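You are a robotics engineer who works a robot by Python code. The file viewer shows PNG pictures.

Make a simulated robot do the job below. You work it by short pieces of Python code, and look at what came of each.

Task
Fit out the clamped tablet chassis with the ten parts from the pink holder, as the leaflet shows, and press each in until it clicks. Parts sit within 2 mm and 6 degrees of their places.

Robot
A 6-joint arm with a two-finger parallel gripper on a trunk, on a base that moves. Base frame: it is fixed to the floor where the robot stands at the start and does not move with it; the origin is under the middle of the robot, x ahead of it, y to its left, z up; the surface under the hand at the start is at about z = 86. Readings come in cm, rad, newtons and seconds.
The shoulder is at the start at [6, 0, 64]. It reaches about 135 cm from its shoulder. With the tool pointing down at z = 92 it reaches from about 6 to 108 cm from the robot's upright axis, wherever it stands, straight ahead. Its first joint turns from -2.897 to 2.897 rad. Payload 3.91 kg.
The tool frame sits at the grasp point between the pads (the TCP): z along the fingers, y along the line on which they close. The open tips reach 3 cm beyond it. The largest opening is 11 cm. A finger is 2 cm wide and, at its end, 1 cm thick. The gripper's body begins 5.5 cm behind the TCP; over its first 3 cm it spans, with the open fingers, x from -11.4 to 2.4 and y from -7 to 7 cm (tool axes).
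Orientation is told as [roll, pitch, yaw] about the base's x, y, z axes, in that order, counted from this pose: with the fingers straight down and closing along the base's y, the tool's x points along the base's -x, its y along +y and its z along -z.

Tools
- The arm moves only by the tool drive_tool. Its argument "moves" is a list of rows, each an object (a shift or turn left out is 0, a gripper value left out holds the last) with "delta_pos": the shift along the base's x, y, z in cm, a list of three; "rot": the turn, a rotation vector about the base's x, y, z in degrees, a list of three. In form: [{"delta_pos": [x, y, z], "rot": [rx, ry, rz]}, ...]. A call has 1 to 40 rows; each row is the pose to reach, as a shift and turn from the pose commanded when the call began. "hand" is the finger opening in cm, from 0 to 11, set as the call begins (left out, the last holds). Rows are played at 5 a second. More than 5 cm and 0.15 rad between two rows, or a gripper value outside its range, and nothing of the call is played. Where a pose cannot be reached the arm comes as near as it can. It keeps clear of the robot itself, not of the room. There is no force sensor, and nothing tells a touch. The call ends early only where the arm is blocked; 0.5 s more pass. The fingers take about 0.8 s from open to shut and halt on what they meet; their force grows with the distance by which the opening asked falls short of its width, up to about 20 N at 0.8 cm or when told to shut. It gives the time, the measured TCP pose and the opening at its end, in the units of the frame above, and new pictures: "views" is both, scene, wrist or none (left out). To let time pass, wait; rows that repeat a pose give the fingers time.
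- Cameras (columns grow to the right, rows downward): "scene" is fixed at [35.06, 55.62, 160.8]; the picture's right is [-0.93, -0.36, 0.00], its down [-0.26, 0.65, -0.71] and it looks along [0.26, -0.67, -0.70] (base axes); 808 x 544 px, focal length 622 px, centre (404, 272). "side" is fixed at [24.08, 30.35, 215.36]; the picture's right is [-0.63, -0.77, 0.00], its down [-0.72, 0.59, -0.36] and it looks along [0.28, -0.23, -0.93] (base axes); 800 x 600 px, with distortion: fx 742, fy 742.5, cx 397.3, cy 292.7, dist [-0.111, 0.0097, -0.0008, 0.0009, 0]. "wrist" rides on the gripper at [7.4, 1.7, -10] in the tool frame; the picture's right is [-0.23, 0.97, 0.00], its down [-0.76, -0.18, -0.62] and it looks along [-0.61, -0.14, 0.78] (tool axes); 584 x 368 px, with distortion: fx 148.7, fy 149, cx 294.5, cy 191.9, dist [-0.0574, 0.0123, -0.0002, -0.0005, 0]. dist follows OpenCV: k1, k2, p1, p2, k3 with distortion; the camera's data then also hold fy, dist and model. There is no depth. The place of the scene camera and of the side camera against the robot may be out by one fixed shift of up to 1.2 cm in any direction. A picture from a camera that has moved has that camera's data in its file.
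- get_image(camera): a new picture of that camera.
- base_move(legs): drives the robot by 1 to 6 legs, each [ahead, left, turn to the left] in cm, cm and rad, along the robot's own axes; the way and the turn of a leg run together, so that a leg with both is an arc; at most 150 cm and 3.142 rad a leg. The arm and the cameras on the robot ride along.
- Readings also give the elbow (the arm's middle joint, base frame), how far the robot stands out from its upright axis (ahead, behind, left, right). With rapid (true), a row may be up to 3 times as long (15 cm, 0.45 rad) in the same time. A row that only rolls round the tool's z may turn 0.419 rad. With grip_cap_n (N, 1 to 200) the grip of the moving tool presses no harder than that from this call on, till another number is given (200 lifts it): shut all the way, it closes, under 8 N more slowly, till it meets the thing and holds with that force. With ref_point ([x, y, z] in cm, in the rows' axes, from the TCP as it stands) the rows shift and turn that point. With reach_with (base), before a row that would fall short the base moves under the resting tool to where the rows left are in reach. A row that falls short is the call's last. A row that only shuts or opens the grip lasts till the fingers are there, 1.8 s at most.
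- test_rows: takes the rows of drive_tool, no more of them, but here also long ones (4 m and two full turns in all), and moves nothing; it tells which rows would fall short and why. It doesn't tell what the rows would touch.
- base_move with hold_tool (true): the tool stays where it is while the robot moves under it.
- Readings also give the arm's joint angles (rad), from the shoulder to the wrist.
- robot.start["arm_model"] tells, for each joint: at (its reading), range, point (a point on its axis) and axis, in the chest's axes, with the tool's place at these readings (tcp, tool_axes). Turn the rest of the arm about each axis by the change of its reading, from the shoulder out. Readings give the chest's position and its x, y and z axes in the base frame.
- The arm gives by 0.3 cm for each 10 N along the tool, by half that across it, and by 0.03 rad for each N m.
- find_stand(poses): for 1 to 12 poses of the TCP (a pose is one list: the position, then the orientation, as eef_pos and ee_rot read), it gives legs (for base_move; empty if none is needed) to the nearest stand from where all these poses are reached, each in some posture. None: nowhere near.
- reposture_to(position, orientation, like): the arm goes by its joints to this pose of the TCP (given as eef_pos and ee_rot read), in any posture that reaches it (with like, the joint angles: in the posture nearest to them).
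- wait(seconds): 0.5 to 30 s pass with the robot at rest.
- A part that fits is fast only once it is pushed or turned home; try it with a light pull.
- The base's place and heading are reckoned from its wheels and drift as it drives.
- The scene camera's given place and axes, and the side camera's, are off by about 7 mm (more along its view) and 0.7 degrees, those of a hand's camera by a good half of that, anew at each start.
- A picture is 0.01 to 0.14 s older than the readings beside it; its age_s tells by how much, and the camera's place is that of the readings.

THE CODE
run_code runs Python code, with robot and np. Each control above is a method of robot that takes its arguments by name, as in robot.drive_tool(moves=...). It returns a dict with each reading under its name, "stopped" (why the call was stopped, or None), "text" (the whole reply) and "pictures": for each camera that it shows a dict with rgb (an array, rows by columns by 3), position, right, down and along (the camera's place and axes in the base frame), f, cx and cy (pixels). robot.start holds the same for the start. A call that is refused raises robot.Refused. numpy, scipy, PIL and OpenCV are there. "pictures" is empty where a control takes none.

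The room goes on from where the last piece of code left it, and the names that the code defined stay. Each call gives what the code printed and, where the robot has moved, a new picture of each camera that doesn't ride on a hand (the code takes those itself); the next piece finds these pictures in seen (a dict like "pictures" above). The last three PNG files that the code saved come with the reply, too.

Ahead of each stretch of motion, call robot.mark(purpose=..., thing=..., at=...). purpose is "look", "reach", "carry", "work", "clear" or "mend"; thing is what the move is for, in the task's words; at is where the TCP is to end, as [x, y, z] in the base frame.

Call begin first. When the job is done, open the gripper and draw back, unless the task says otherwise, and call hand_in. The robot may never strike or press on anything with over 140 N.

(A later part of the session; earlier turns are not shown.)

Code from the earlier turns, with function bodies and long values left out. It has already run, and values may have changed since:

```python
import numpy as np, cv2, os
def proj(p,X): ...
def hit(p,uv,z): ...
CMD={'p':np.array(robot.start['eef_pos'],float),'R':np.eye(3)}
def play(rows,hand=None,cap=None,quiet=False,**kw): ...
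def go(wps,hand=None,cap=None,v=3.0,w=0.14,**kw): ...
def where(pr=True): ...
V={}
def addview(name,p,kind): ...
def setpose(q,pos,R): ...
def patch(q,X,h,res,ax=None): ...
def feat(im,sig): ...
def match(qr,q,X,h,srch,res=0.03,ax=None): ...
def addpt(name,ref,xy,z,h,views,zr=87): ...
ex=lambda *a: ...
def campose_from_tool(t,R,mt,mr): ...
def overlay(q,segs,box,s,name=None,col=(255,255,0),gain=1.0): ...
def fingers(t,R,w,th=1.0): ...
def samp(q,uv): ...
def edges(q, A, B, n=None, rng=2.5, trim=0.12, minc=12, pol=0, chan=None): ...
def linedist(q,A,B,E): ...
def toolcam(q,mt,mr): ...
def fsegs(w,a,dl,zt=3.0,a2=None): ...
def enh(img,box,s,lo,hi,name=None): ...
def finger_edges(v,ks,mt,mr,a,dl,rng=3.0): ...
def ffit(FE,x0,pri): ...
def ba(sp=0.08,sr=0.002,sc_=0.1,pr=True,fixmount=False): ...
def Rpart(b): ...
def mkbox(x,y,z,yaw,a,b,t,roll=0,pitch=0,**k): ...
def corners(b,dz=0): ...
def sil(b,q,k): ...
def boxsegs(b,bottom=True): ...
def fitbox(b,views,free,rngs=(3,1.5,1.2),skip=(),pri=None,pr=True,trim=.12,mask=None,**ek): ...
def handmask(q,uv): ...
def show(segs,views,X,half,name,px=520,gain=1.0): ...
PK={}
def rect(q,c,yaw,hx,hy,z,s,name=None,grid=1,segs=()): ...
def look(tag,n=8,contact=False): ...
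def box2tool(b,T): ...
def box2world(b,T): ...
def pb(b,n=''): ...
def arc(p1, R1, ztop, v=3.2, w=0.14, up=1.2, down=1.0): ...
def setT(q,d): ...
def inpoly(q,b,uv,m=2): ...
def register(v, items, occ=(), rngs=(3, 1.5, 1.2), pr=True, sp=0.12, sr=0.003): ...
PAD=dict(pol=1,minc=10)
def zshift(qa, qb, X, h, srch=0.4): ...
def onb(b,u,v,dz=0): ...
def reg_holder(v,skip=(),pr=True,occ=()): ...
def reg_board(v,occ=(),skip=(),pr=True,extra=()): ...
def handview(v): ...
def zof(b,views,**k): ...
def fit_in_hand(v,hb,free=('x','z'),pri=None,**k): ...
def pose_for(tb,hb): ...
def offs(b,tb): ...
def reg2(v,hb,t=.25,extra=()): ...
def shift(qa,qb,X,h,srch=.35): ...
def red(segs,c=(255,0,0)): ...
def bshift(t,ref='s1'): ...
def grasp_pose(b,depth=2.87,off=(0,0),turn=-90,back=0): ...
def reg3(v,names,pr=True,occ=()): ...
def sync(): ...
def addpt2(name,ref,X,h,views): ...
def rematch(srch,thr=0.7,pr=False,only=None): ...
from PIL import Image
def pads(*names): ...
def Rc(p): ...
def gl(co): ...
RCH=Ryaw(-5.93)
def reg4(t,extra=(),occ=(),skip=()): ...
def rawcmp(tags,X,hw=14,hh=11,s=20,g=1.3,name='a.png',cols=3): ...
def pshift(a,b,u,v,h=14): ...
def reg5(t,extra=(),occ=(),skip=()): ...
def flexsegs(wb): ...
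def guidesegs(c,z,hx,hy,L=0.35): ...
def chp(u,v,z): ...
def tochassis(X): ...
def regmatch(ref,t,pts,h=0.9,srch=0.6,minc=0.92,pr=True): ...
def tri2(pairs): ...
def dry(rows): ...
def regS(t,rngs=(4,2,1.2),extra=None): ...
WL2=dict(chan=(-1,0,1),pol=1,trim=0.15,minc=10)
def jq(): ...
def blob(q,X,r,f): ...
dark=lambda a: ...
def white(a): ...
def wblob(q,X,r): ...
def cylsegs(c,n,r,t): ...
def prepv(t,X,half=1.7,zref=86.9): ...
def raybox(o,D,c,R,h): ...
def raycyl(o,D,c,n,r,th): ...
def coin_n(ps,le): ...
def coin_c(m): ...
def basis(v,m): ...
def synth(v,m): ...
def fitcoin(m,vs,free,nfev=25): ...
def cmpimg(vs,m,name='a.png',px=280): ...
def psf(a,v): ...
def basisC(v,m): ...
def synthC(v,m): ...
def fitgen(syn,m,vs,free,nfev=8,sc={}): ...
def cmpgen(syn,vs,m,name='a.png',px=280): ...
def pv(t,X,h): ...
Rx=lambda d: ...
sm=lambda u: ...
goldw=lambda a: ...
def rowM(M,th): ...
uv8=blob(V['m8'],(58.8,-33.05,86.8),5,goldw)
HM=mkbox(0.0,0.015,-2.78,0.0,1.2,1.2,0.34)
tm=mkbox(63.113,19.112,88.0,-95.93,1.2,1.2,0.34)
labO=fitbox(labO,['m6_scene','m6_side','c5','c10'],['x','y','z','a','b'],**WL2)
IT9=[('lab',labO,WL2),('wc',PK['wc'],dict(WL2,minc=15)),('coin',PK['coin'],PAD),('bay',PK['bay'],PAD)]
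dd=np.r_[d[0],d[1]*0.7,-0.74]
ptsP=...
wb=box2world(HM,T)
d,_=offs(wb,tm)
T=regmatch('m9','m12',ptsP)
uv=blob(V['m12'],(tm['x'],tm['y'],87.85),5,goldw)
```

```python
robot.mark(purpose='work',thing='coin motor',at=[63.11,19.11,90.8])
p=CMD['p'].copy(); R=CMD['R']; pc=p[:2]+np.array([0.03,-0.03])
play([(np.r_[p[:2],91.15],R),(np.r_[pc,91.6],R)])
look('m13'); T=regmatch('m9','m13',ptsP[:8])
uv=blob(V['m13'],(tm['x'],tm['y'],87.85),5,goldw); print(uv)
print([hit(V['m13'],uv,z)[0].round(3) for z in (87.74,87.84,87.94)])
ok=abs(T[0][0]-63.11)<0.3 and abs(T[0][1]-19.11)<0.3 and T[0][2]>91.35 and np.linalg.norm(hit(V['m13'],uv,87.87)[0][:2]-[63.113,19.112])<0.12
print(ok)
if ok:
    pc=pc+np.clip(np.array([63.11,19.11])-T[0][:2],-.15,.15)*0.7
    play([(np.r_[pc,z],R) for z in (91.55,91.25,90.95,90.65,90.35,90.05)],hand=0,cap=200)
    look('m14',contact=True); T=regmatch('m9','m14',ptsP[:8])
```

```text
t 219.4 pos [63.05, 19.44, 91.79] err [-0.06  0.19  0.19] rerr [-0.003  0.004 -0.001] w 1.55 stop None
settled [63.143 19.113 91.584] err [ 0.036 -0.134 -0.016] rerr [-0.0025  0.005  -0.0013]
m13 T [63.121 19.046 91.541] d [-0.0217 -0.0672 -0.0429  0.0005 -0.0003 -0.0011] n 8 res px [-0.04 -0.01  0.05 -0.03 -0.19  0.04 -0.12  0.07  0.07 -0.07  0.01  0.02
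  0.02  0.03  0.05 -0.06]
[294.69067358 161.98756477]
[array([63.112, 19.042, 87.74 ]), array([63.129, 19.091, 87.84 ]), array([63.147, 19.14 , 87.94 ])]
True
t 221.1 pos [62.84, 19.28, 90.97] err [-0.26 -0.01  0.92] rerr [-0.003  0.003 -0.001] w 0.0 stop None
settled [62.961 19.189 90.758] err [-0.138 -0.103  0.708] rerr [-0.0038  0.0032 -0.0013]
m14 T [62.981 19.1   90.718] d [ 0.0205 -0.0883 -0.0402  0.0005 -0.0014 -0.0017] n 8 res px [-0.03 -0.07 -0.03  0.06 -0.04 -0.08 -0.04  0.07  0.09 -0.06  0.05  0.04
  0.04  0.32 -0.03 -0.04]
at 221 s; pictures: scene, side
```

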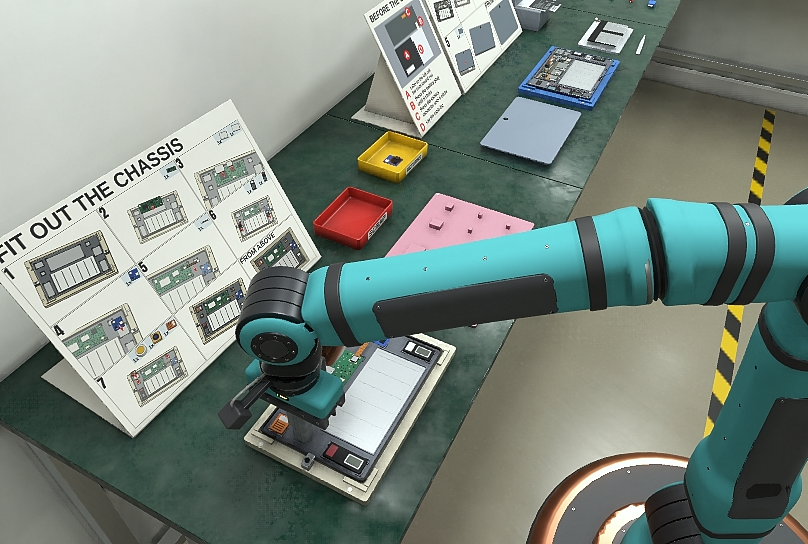

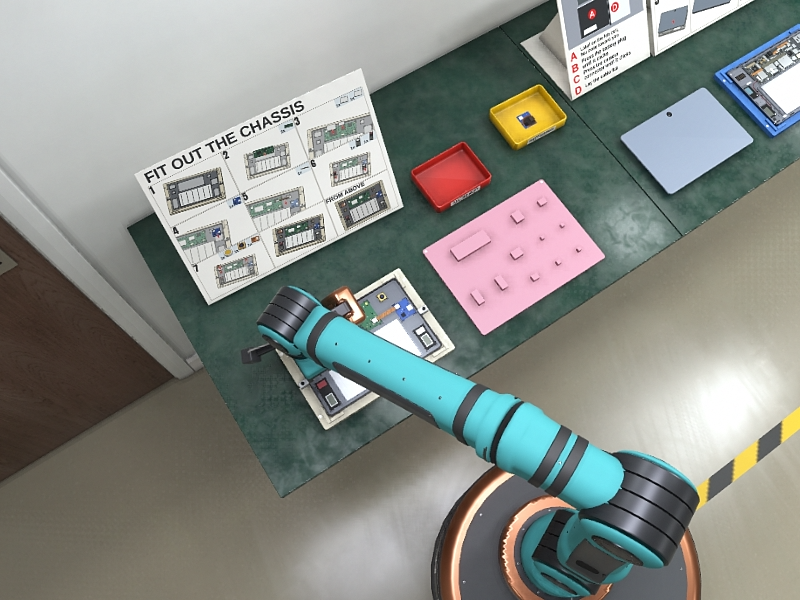

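```python
robot.mark(purpose='clear',thing='coin motor',at=[63.1,19.1,92.0])
play([(np.r_[pc,90.65],R),(np.r_[pc,91.1],R)])
play([(np.r_[pc,91.5],R),(np.r_[pc,91.95],R)],hand=4.0)
look('m15'); T=regmatch('m9','m15',ptsP[:8])
uv=blob(V['m15'],(tm['x'],tm['y'],87.85),5,goldw); print(uv)
print([hit(V['m15'],uv,z)[0].round(3) for z in (87.74,87.84,87.94)])
show(cylsegs([tm['x'],tm['y'],87.67],[0,0,1],0.6,0.34),['m13','m15','m13_scene','m15_scene'],[63.1,19.1,87.8],1.4,'b.png',px=420,gain=1.6)
```

```text
t 222.1 pos [62.88, 19.41, 91.35] err [-0.22  0.12  0.25] rerr [-0.005  0.004 -0.002] w 0.0 stop None
t 222.8 pos [63.0, 19.62, 92.13] err [-0.1   0.33  0.18] rerr [-0.001 -0.004 -0.004] w 4.01 stop None
settled [62.882 19.394 91.941] err [-0.217  0.102 -0.009] rerr [-0.0026 -0.0006 -0.0023]
m15 T [63.078 19.312 91.922] d [ 1.957e-01 -8.170e-02 -1.870e-02  1.000e-04  1.700e-03 -7.000e-04] n 5 res px [-0.05 -0.01 -0.03 -0.03 -0.04 -0.02  0.19 -0.    0.67  0.28]
[295.79235488 161.79211892]
[array([63.131, 19.103, 87.74 ]), array([63.147, 19.152, 87.84 ]), array([63.163, 19.201, 87.94 ])]
at 223 s; pictures: scene, side, b.png
```

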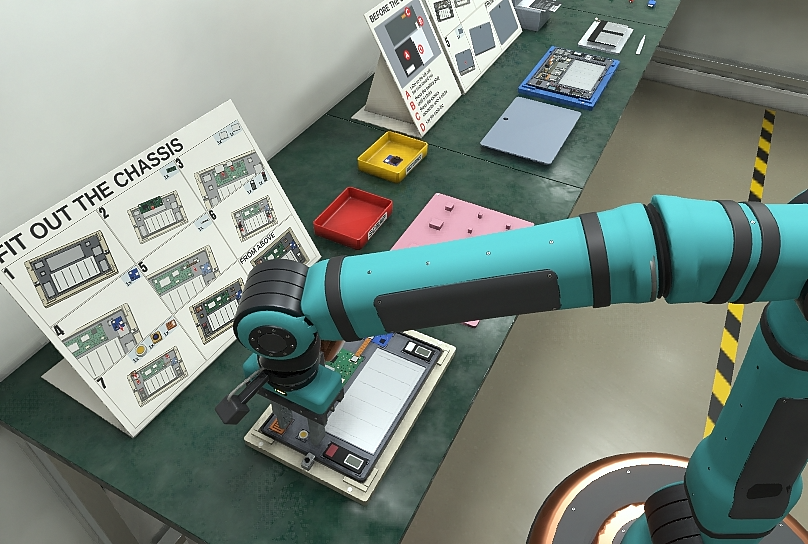

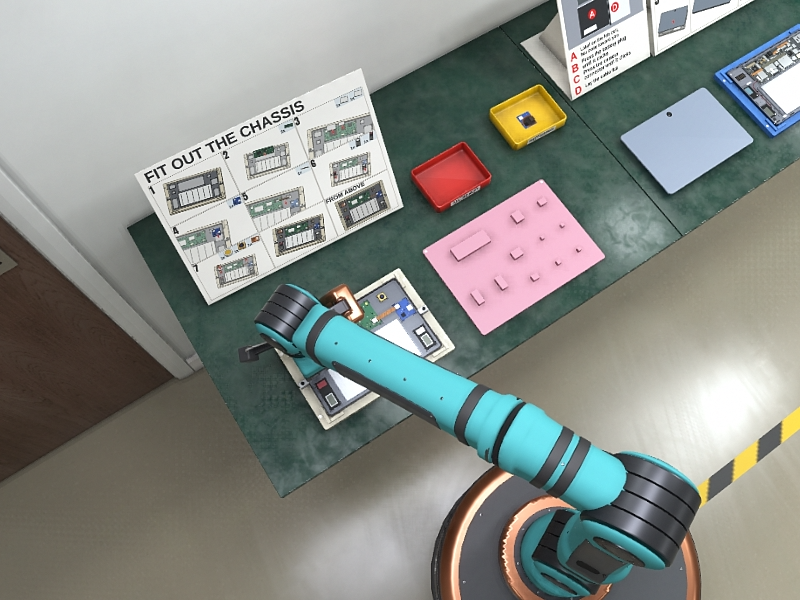

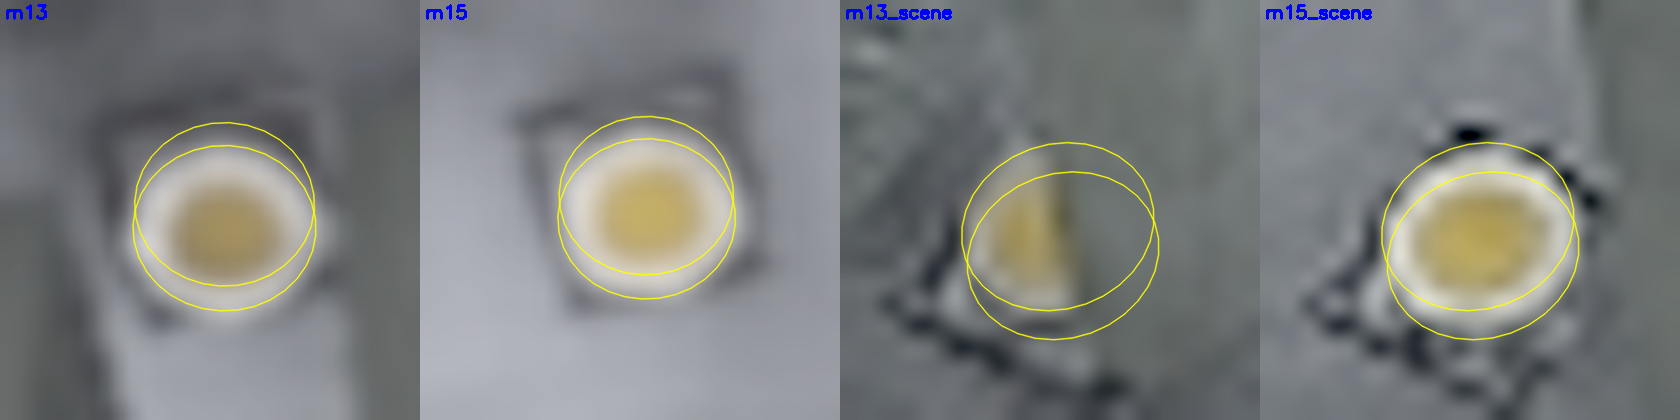

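```python
tags=[k[:-6] for k in V if k.endswith('_scene')]
print(tags)
P_={'board chip':((65.29,6.16,87.62),1.0),'board wc':((66.3,15.3,87.66),0.9),'shB':((64.5,12.99,87.69),2.0),'shS':((64.98,8.91,87.69),1.3),'blue':((60.0,-0.6,87.6),1.1),'plug main':((62.07,5.18,87.85),0.7),'plug blue':((61.55,0.345,87.85),0.7),'spk red':((58.5,19.88,87.75),0.9),'spk white':((55.2,0.0,87.75),0.9),'orange':((66.68,18.5,87.69),1.0),'camera':((64.87,1.28,87.8),0.7)}
for n_,(X,h) in P_.items():
    out=[]
    for t in tags:
        try: uv,c=match(V['m6_scene'],V[t+'_scene'],np.array(X),h,.35,res=.02)
        except Exception: uv=None
        if uv is not None and c>0.93:
            d=hit(V['m6_scene'],uv,X[2])[0]-X; out.append(f'{t}:{d[0]:.02f},{d[1]:.02f}')
    print(n_,' '.join(out[:7]),'...',' '.join(out[7::4]))
```

```text
['b1', 'b2', 'b3', 'b4', 'b5', 'b6', 'b6b', 'b7', 'b80', 'b81', 'b9', 's1', 's2', 's3', 's4', 's5', 's6', 's7', 's8', 's9', 's10', 's11', 's12', 's13', 's14', 's15', 's16', 's17', 't1', 't2', 't3', 't4', 't5', 't6', 't7', 't8', 't9', 't10', 't11', 't12', 't13', 't14', 't15', 'u0', 'u1', 'u2', 'u3', 'u4', 'u5', 'u6', 'u7', 'u8', 'u9', 'u10', 'u11', 'u12', 'u13', 'v1', 'v2', 'v3', 'v4', 'v5', 'v6', 'v7', 'v8', 'v9', 'v10', 'v11', 'v12', 'v13', 'v14', 'v15', 'f1', 'f2', 'f3', 'f4', 'f5', 'f6', 'f7', 'f8', 'f9', 'g1', 'g2', 'g3', 'g4', 'g5', 'g6', 'g7', 'g8', 'g9', 'h1', 'h2', 'h3', 'h4', 'h5', 'h6', 'h6b', 'h7', 'h8', 'h9', 'k1', 'k2', 'k3', 'k4', 'k5', 'k6', 'k7', 'k8', 'k9', 'k10', 'k11', 'c1', 'c2', 'c3', 'c4', 'c5', 'c6', 'c7', 'c8', 'c9', 'c10', 'm1', 'm2', 'm3', 'm4', 'm5', 'm6', 'm7', 'm8', 'm9', 'm10', 'm11', 'm12', 'm13', 'm14', 'm15']
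board chip s1:0.00,0.00 s2:0.00,0.00 s3:0.00,0.00 t1:0.00,0.00 t2:0.00,0.00 u0:-0.00,-0.00 u1:-0.00,-0.00 ... u2:0.00,-0.00 u6:-0.01,0.00 u10:-0.00,-0.00 f1:0.00,-0.00 f5:-0.00,-0.00 f9:-0.01,-0.00 h1:0.00,-0.00 h5:-0.00,-0.00 h8:-0.00,-0.00 k3:-0.00,-0.00 k7:0.00,0.00 k11:0.00,0.00 c4:-0.00,-0.00 c8:0.01,-0.01 m2:-0.00,-0.00 m6:0.00,0.00
board wc b4:0.25,-0.26 b5:0.23,-0.26 b6:0.31,-0.25 b6b:0.30,-0.26 b7:0.02,-0.04 b80:-0.02,0.00 b81:-0.03,0.01 ... b9:-0.02,0.01 s4:-0.02,0.04 s8:-0.02,0.04 s12:-0.04,0.03 s16:-0.04,0.03 t3:-0.01,0.02 t7:-0.01,0.02 t12:0.12,-0.18 u0:0.00,0.00 u4:0.00,0.00 u8:0.00,0.00 u12:0.00,0.00 v3:-0.00,0.01 v7:-0.01,0.01 v11:0.00,0.01 v15:-0.01,0.01 f4:0.00,0.01 f8:0.00,0.00 g3:0.00,0.00 h4:0.00,0.00 h7:-0.00,0.00 k2:0.00,0.00 c1:0.00,0.00 c5:-0.00,-0.00 c9:-0.00,0.00 m3:0.00,0.00 m7:0.00,0.00
shB t1:-0.01,-0.00 t2:-0.01,-0.00 u0:-0.00,0.00 u1:-0.00,-0.00 u2:-0.00,-0.00 u3:-0.00,-0.00 u4:-0.00,0.00 ... u5:-0.00,0.00 u9:-0.00,0.00 u13:-0.00,0.00 f4:-0.00,0.01 f8:-0.02,-0.00 g3:-0.00,0.00 h4:-0.00,0.00 h7:-0.00,0.00 k2:-0.00,0.00 c3:-0.00,-0.00 c7:-0.01,0.01 m1:0.01,-0.00 m5:-0.00,-0.00
shS t15:-0.02,0.01 u0:-0.01,0.01 u1:-0.01,0.00 u2:-0.01,0.00 u3:-0.01,0.00 u4:-0.01,0.01 u5:-0.01,0.01 ... u6:-0.01,0.01 u10:-0.01,0.01 f1:-0.01,-0.00 f5:-0.01,0.01 g3:-0.01,0.00 h4:-0.01,0.00 h7:-0.01,0.00 k2:-0.01,0.00 k6:-0.01,0.01 k10:-0.01,0.01 c3:-0.00,-0.00 c10:-0.01,0.00 m4:-0.01,0.00 m8:-0.00,0.00
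blue v1:-0.01,-0.00 v2:-0.01,-0.00 v3:-0.01,-0.00 v4:-0.01,-0.00 v5:-0.01,-0.00 v6:-0.01,-0.00 v7:-0.01,-0.00 ... v8:-0.01,-0.00 v12:-0.01,-0.00 f1:-0.00,0.00 g2:-0.00,-0.00 h3:-0.00,0.00 h6b:-0.01,0.03 k1:-0.00,-0.00 k5:-0.01,-0.00 k9:-0.01,-0.00 c2:-0.00,0.00 c6:-0.00,0.01 c10:-0.00,0.01 m4:-0.01,0.00 m8:-0.00,0.00
plug main g1:0.00,-0.00 g2:0.00,-0.00 g3:0.00,-0.00 h1:0.00,0.00 h2:0.00,0.00 h3:0.00,0.00 h4:-0.00,-0.00 ... h5:-0.00,-0.00 h8:-0.00,-0.00 k3:-0.00,-0.00 k7:0.00,-0.00 k11:0.00,0.00 c4:-0.00,-0.00 c8:-0.01,-0.01 m2:-0.00,-0.00 m6:-0.00,-0.00 m10:0.00,0.00 m14:0.00,0.00
plug blue g1:-0.00,-0.00 g2:0.00,-0.00 g3:0.00,-0.00 h1:-0.00,-0.00 h2:-0.00,-0.00 h3:-0.00,-0.00 h4:-0.00,0.00 ... h5:-0.00,0.00 h8:-0.00,0.00 k3:-0.00,0.00 k7:-0.00,0.00 k11:-0.00,-0.00 c4:-0.00,0.00 c8:-0.00,0.00 m2:-0.00,-0.00 m6:-0.00,-0.00
spk red h1:-0.00,0.00 h2:-0.00,0.00 h3:-0.00,0.00 h4:-0.00,0.00 h5:-0.00,0.00 h6:-0.00,0.00 h6b:-0.00,0.00 ... h7:-0.00,0.00 k2:-0.00,0.00 k6:-0.00,0.00 k10:-0.01,0.00 c3:-0.00,0.00 c7:-0.00,0.00 m1:-0.00,0.00 m5:-0.00,0.00 m9:-0.01,-0.00 m13:-0.01,-0.00
spk white k1:0.00,0.00 k2:0.00,0.00 k3:0.00,0.00 k4:0.00,0.00 k5:0.00,0.00 k6:0.00,0.00 k7:0.00,0.00 ... k8:0.00,0.00 c1:0.00,0.00 c5:0.00,0.00 c9:0.00,0.00 m3:0.00,0.00 m7:0.00,0.00 m11:0.00,0.00 m15:0.00,0.00
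orange c1:0.00,-0.00 c2:0.00,-0.00 c3:0.00,-0.00 c4:0.00,-0.00 c5:0.00,0.00 c6:0.00,0.00 c7:0.00,0.00 ... c8:0.00,0.00 m2:0.00,-0.00 m6:0.00,-0.00
camera m1:0.00,-0.00 m2:0.00,-0.00 m3:0.00,-0.00 m4:-0.00,-0.00 m5:-0.00,-0.00 m6:0.00,-0.00 m7:0.00,-0.00 ... m8:0.00,-0.00
at 223 s; pictures: none, as the robot has not moved
```

```python
p0=CMD['p'].copy(); p1=np.array([50.,-6.,105.]); R=CMD['R']; rows=[]
for s in np.linspace(0,1,13)[1:]:
    h=sm((s-.1)/.9); z=p0[2]+(p1[2]-p0[2])*sm(s*0.9+0.1*s*s) ; z=p0[2]+(p1[2]-p0[2])*np.sin(s*np.pi/2)
    rows.append((np.r_[p0[:2]+h*(p1[:2]-p0[:2]),z],R))
dry(rows)
robot.mark(purpose='clear',thing='tablet chassis',at=[50.,-6.,105.])
play(rows,hand=6.0)
look('z1')
def rect(q,z=87.6,s=60):
    us=np.arange(-12.5,12.5,1/s); vs_=np.arange(-8.5,8.5,1/s); U,W=np.meshgrid(us,vs_)
    X=chp(0,0,z)+(-W.ravel())[:,None]*RCH[:,0]+(-U.ravel())[:,None]*RCH[:,1]; X[:,2]=z
    uv=proj(q,X).reshape(U.shape+(2,)).astype(np.float32)
    return cv2.remap(q['rgb'],uv[...,0],uv[...,1],cv2.INTER_CUBIC)
Image.fromarray(rect(V['z1_scene'])).save('a.png')
a=V['z1_scene']['rgb']; Image.fromarray(a[215:355,170:325]).resize((1395,1260),Image.BICUBIC).save('b.png')
Image.fromarray(V['z1']['rgb']).resize((1168,736),Image.BICUBIC).save('c.png')
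```

```text
every row is in reach
t 226.2 pos [49.81, -5.97, 105.26] err [-0.19  0.03  0.26] rerr [-0.001 -0.002 -0.004] w 6.01 stop None
settled [ 49.856  -6.091 105.02 ] err [-0.144 -0.091  0.02 ] rerr [-0.0023  0.0003 -0.0033]
at 226 s; pictures: scene, side, a.png, b.png, c.png
```

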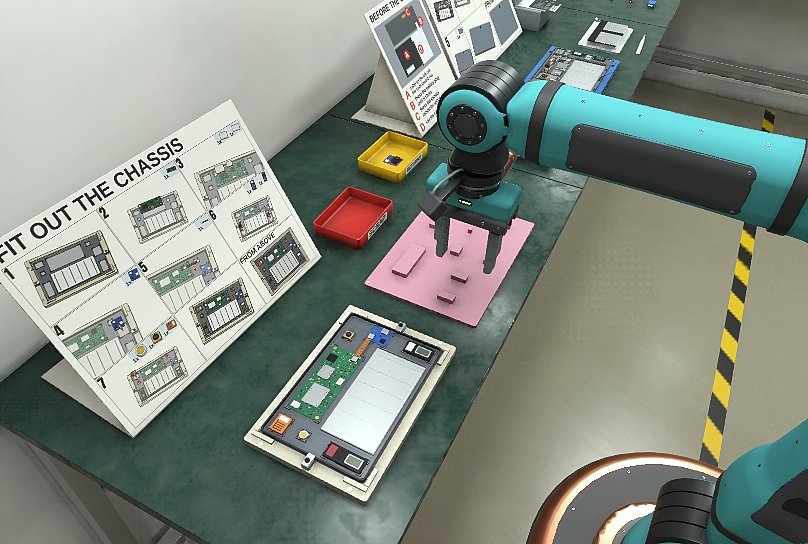

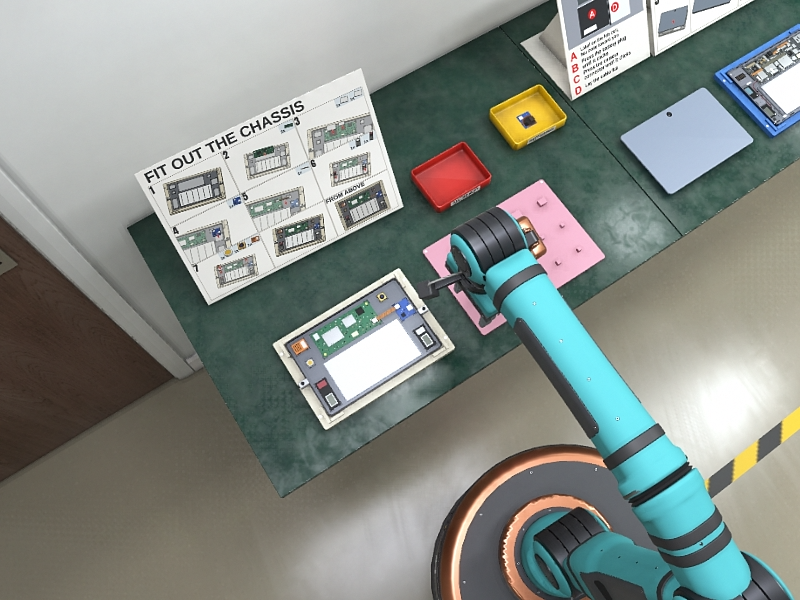

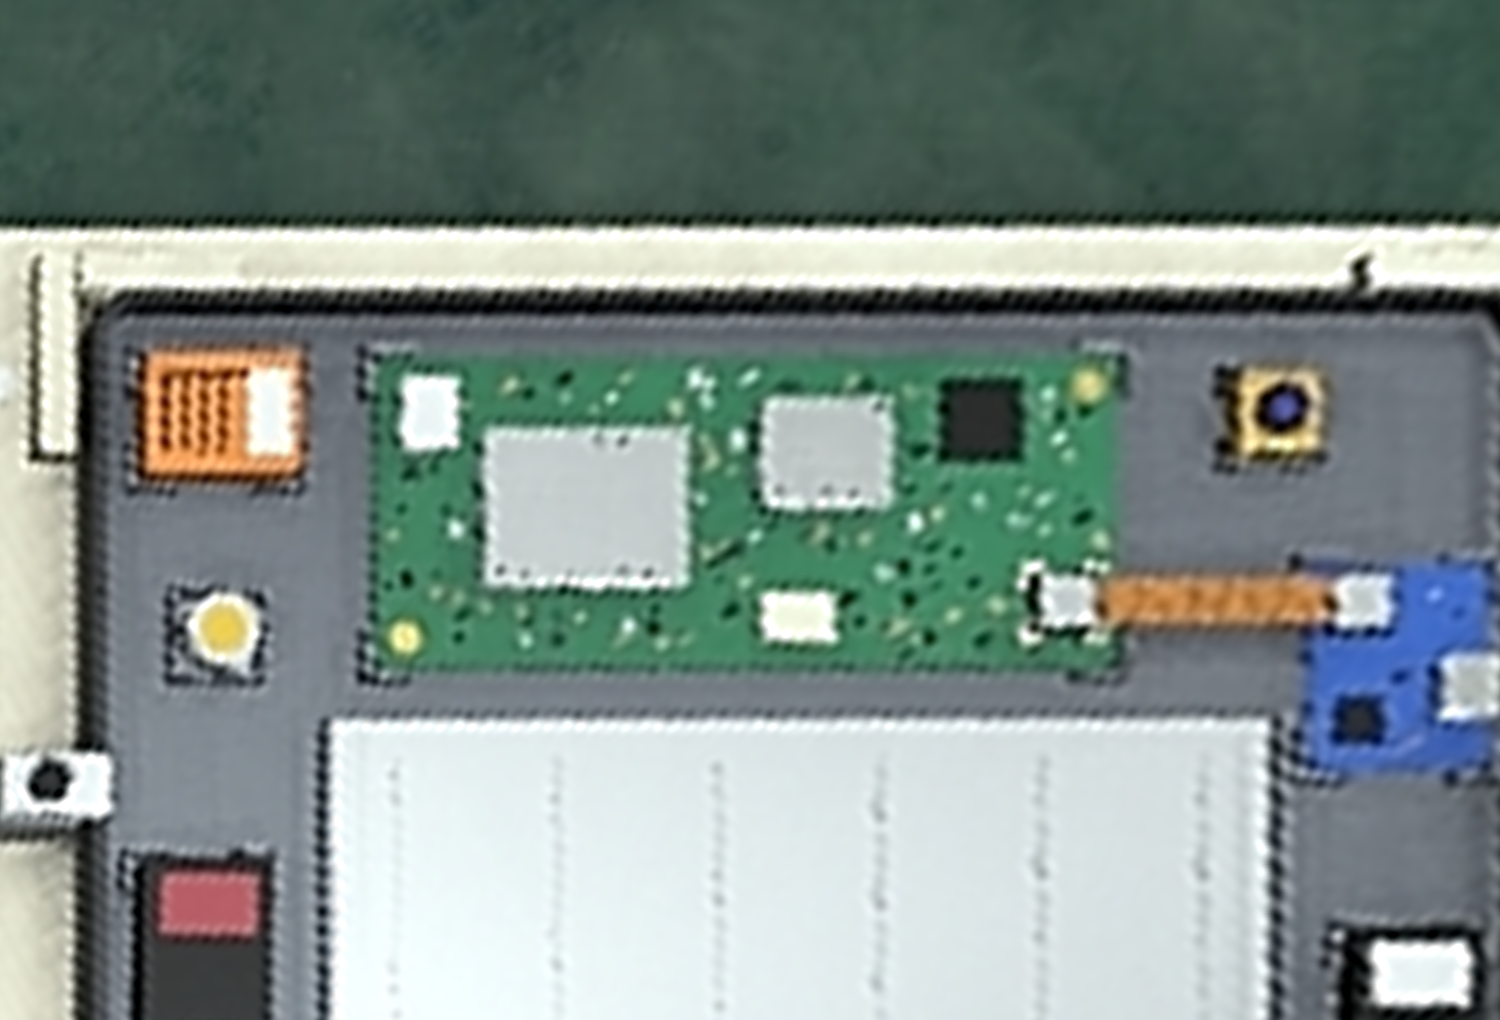

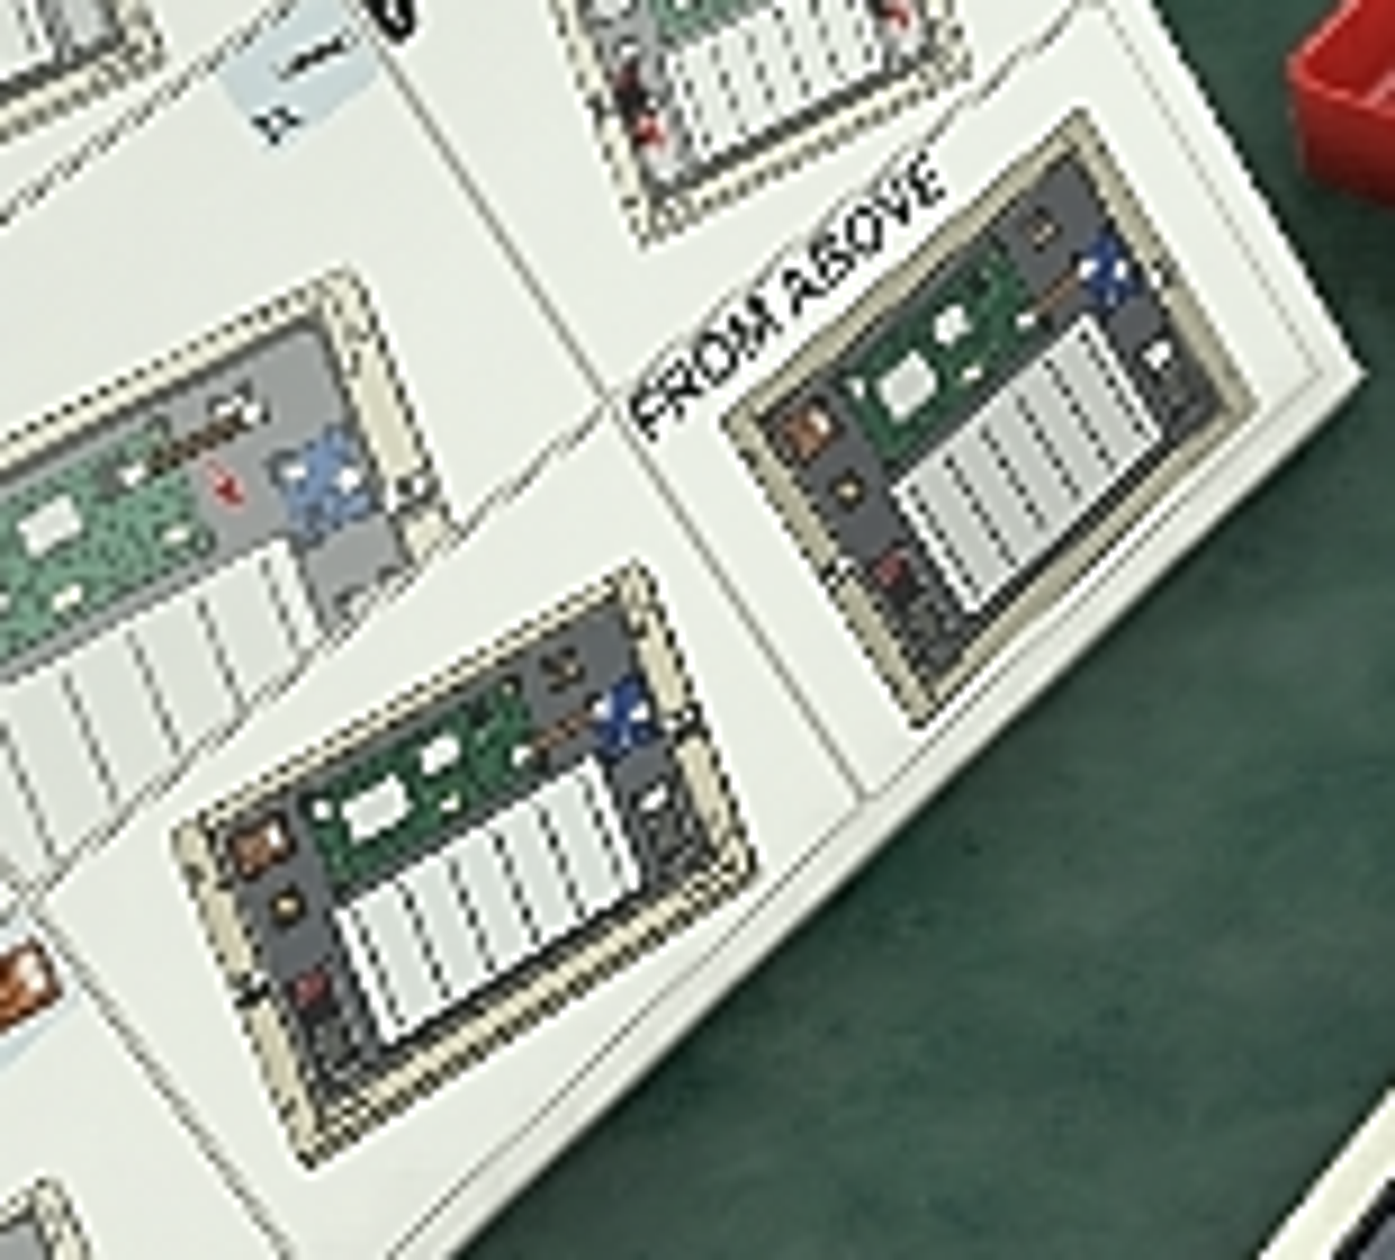

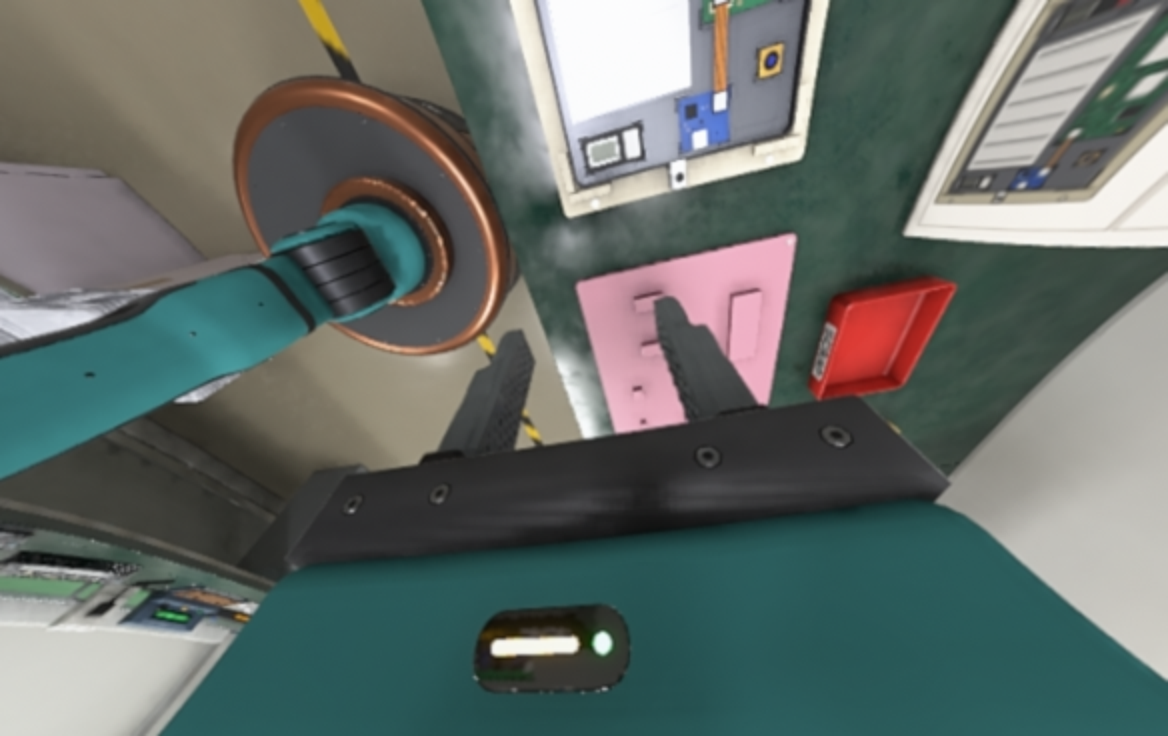

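```python
obs=[(t,blob(V[t],(63.11,19.11,87.75),r,goldw)) for t,r in (('z1_scene',4),('z1_side',3),('m15',5))]
print('coin top',tri2(obs),'pocket',PK['coin']['x'],PK['coin']['y'])
o_=fitbox(mkbox(66.70,18.73,87.69,84.07,2.6,2.0,0.26),['z1_scene','z1_side','c10','m15'],['x','y','z','yaw'],chan=(1,0,-1),pol=1,minc=10)
for n_,(X,h) in P_.items(): print(n_,shift(V['m6_scene'],V['z1_scene'],np.array(X),h))
a=V['scene']['rgb'].astype(float); b=V['z1_scene']['rgb'].astype(float)
Image.fromarray(np.hstack([a,np.clip(np.abs(a-b)*3,0,255)]).astype(np.uint8)).save('a.png')
```

```text
coin top [63.11756028 19.10540968 87.69315613] pocket 63.11041883911449 19.117866004372623
x=66.697±0.007 y=18.695±0.008 z=87.751±0.009 yaw=84.731±0.473
    z1_scene0:11/-0.16 z1_scene1:8/-0.16 z1_scene2:11/0.02 z1_scene3:8/-0.02 z1_side0:9/0.18 z1_side1:6/0.37 z1_side2:9/0.13 z1_side3:6/0.44 c100:23/-0.26 c101:4/-1.03 c102:20/-0.09 c103:18/-0.05 m150:2/0.06 m152:15/-0.10 m153:13/-0.06
board chip -0.000  0.001 (1.00)
board wc  0.003  0.003 (1.00)
shB -0.004  0.001 (1.00)
shS -0.006  0.001 (0.99)
blue -0.005 -0.000 (1.00)
plug main -0.001  0.000 (1.00)
plug blue -0.001  0.000 (1.00)
spk red -0.001  0.001 (1.00)
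spk white  0.002 -0.000 (1.00)
orange  0.001  0.000 (1.00)
camera -0.000 -0.003 (0.99)
at 226 s; pictures: a.png
```

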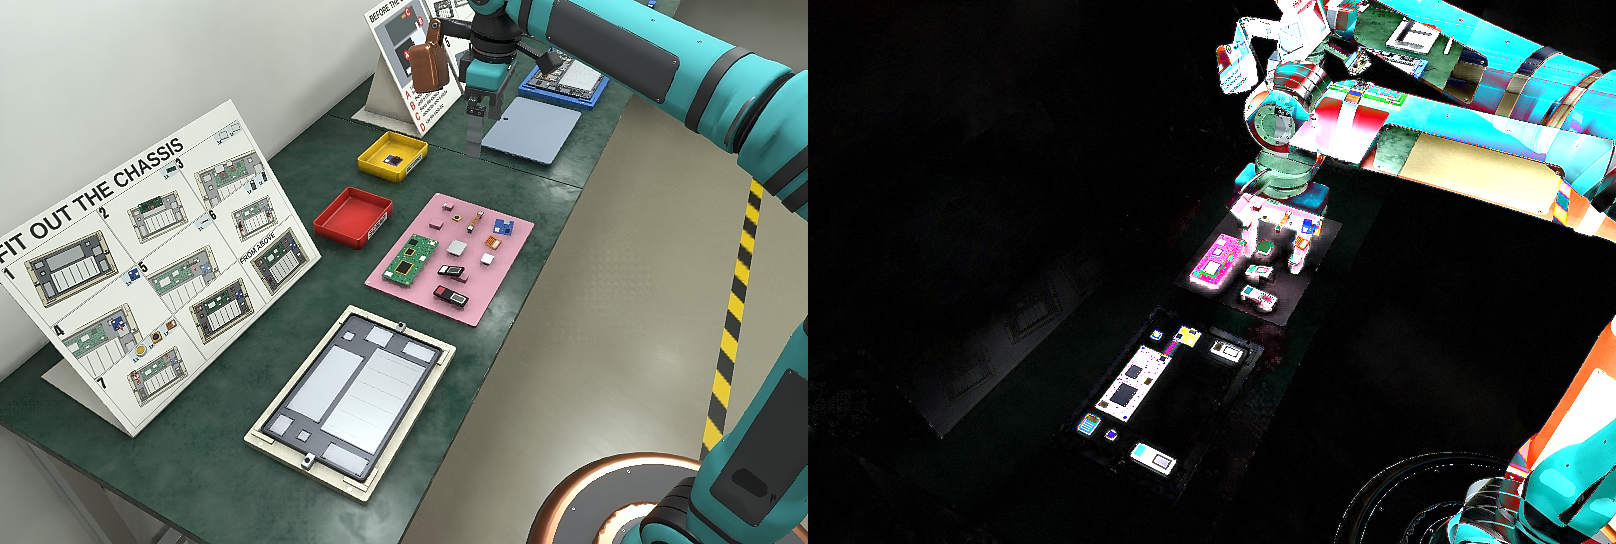

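Request:
hand_in()

```text
Handed in.
```

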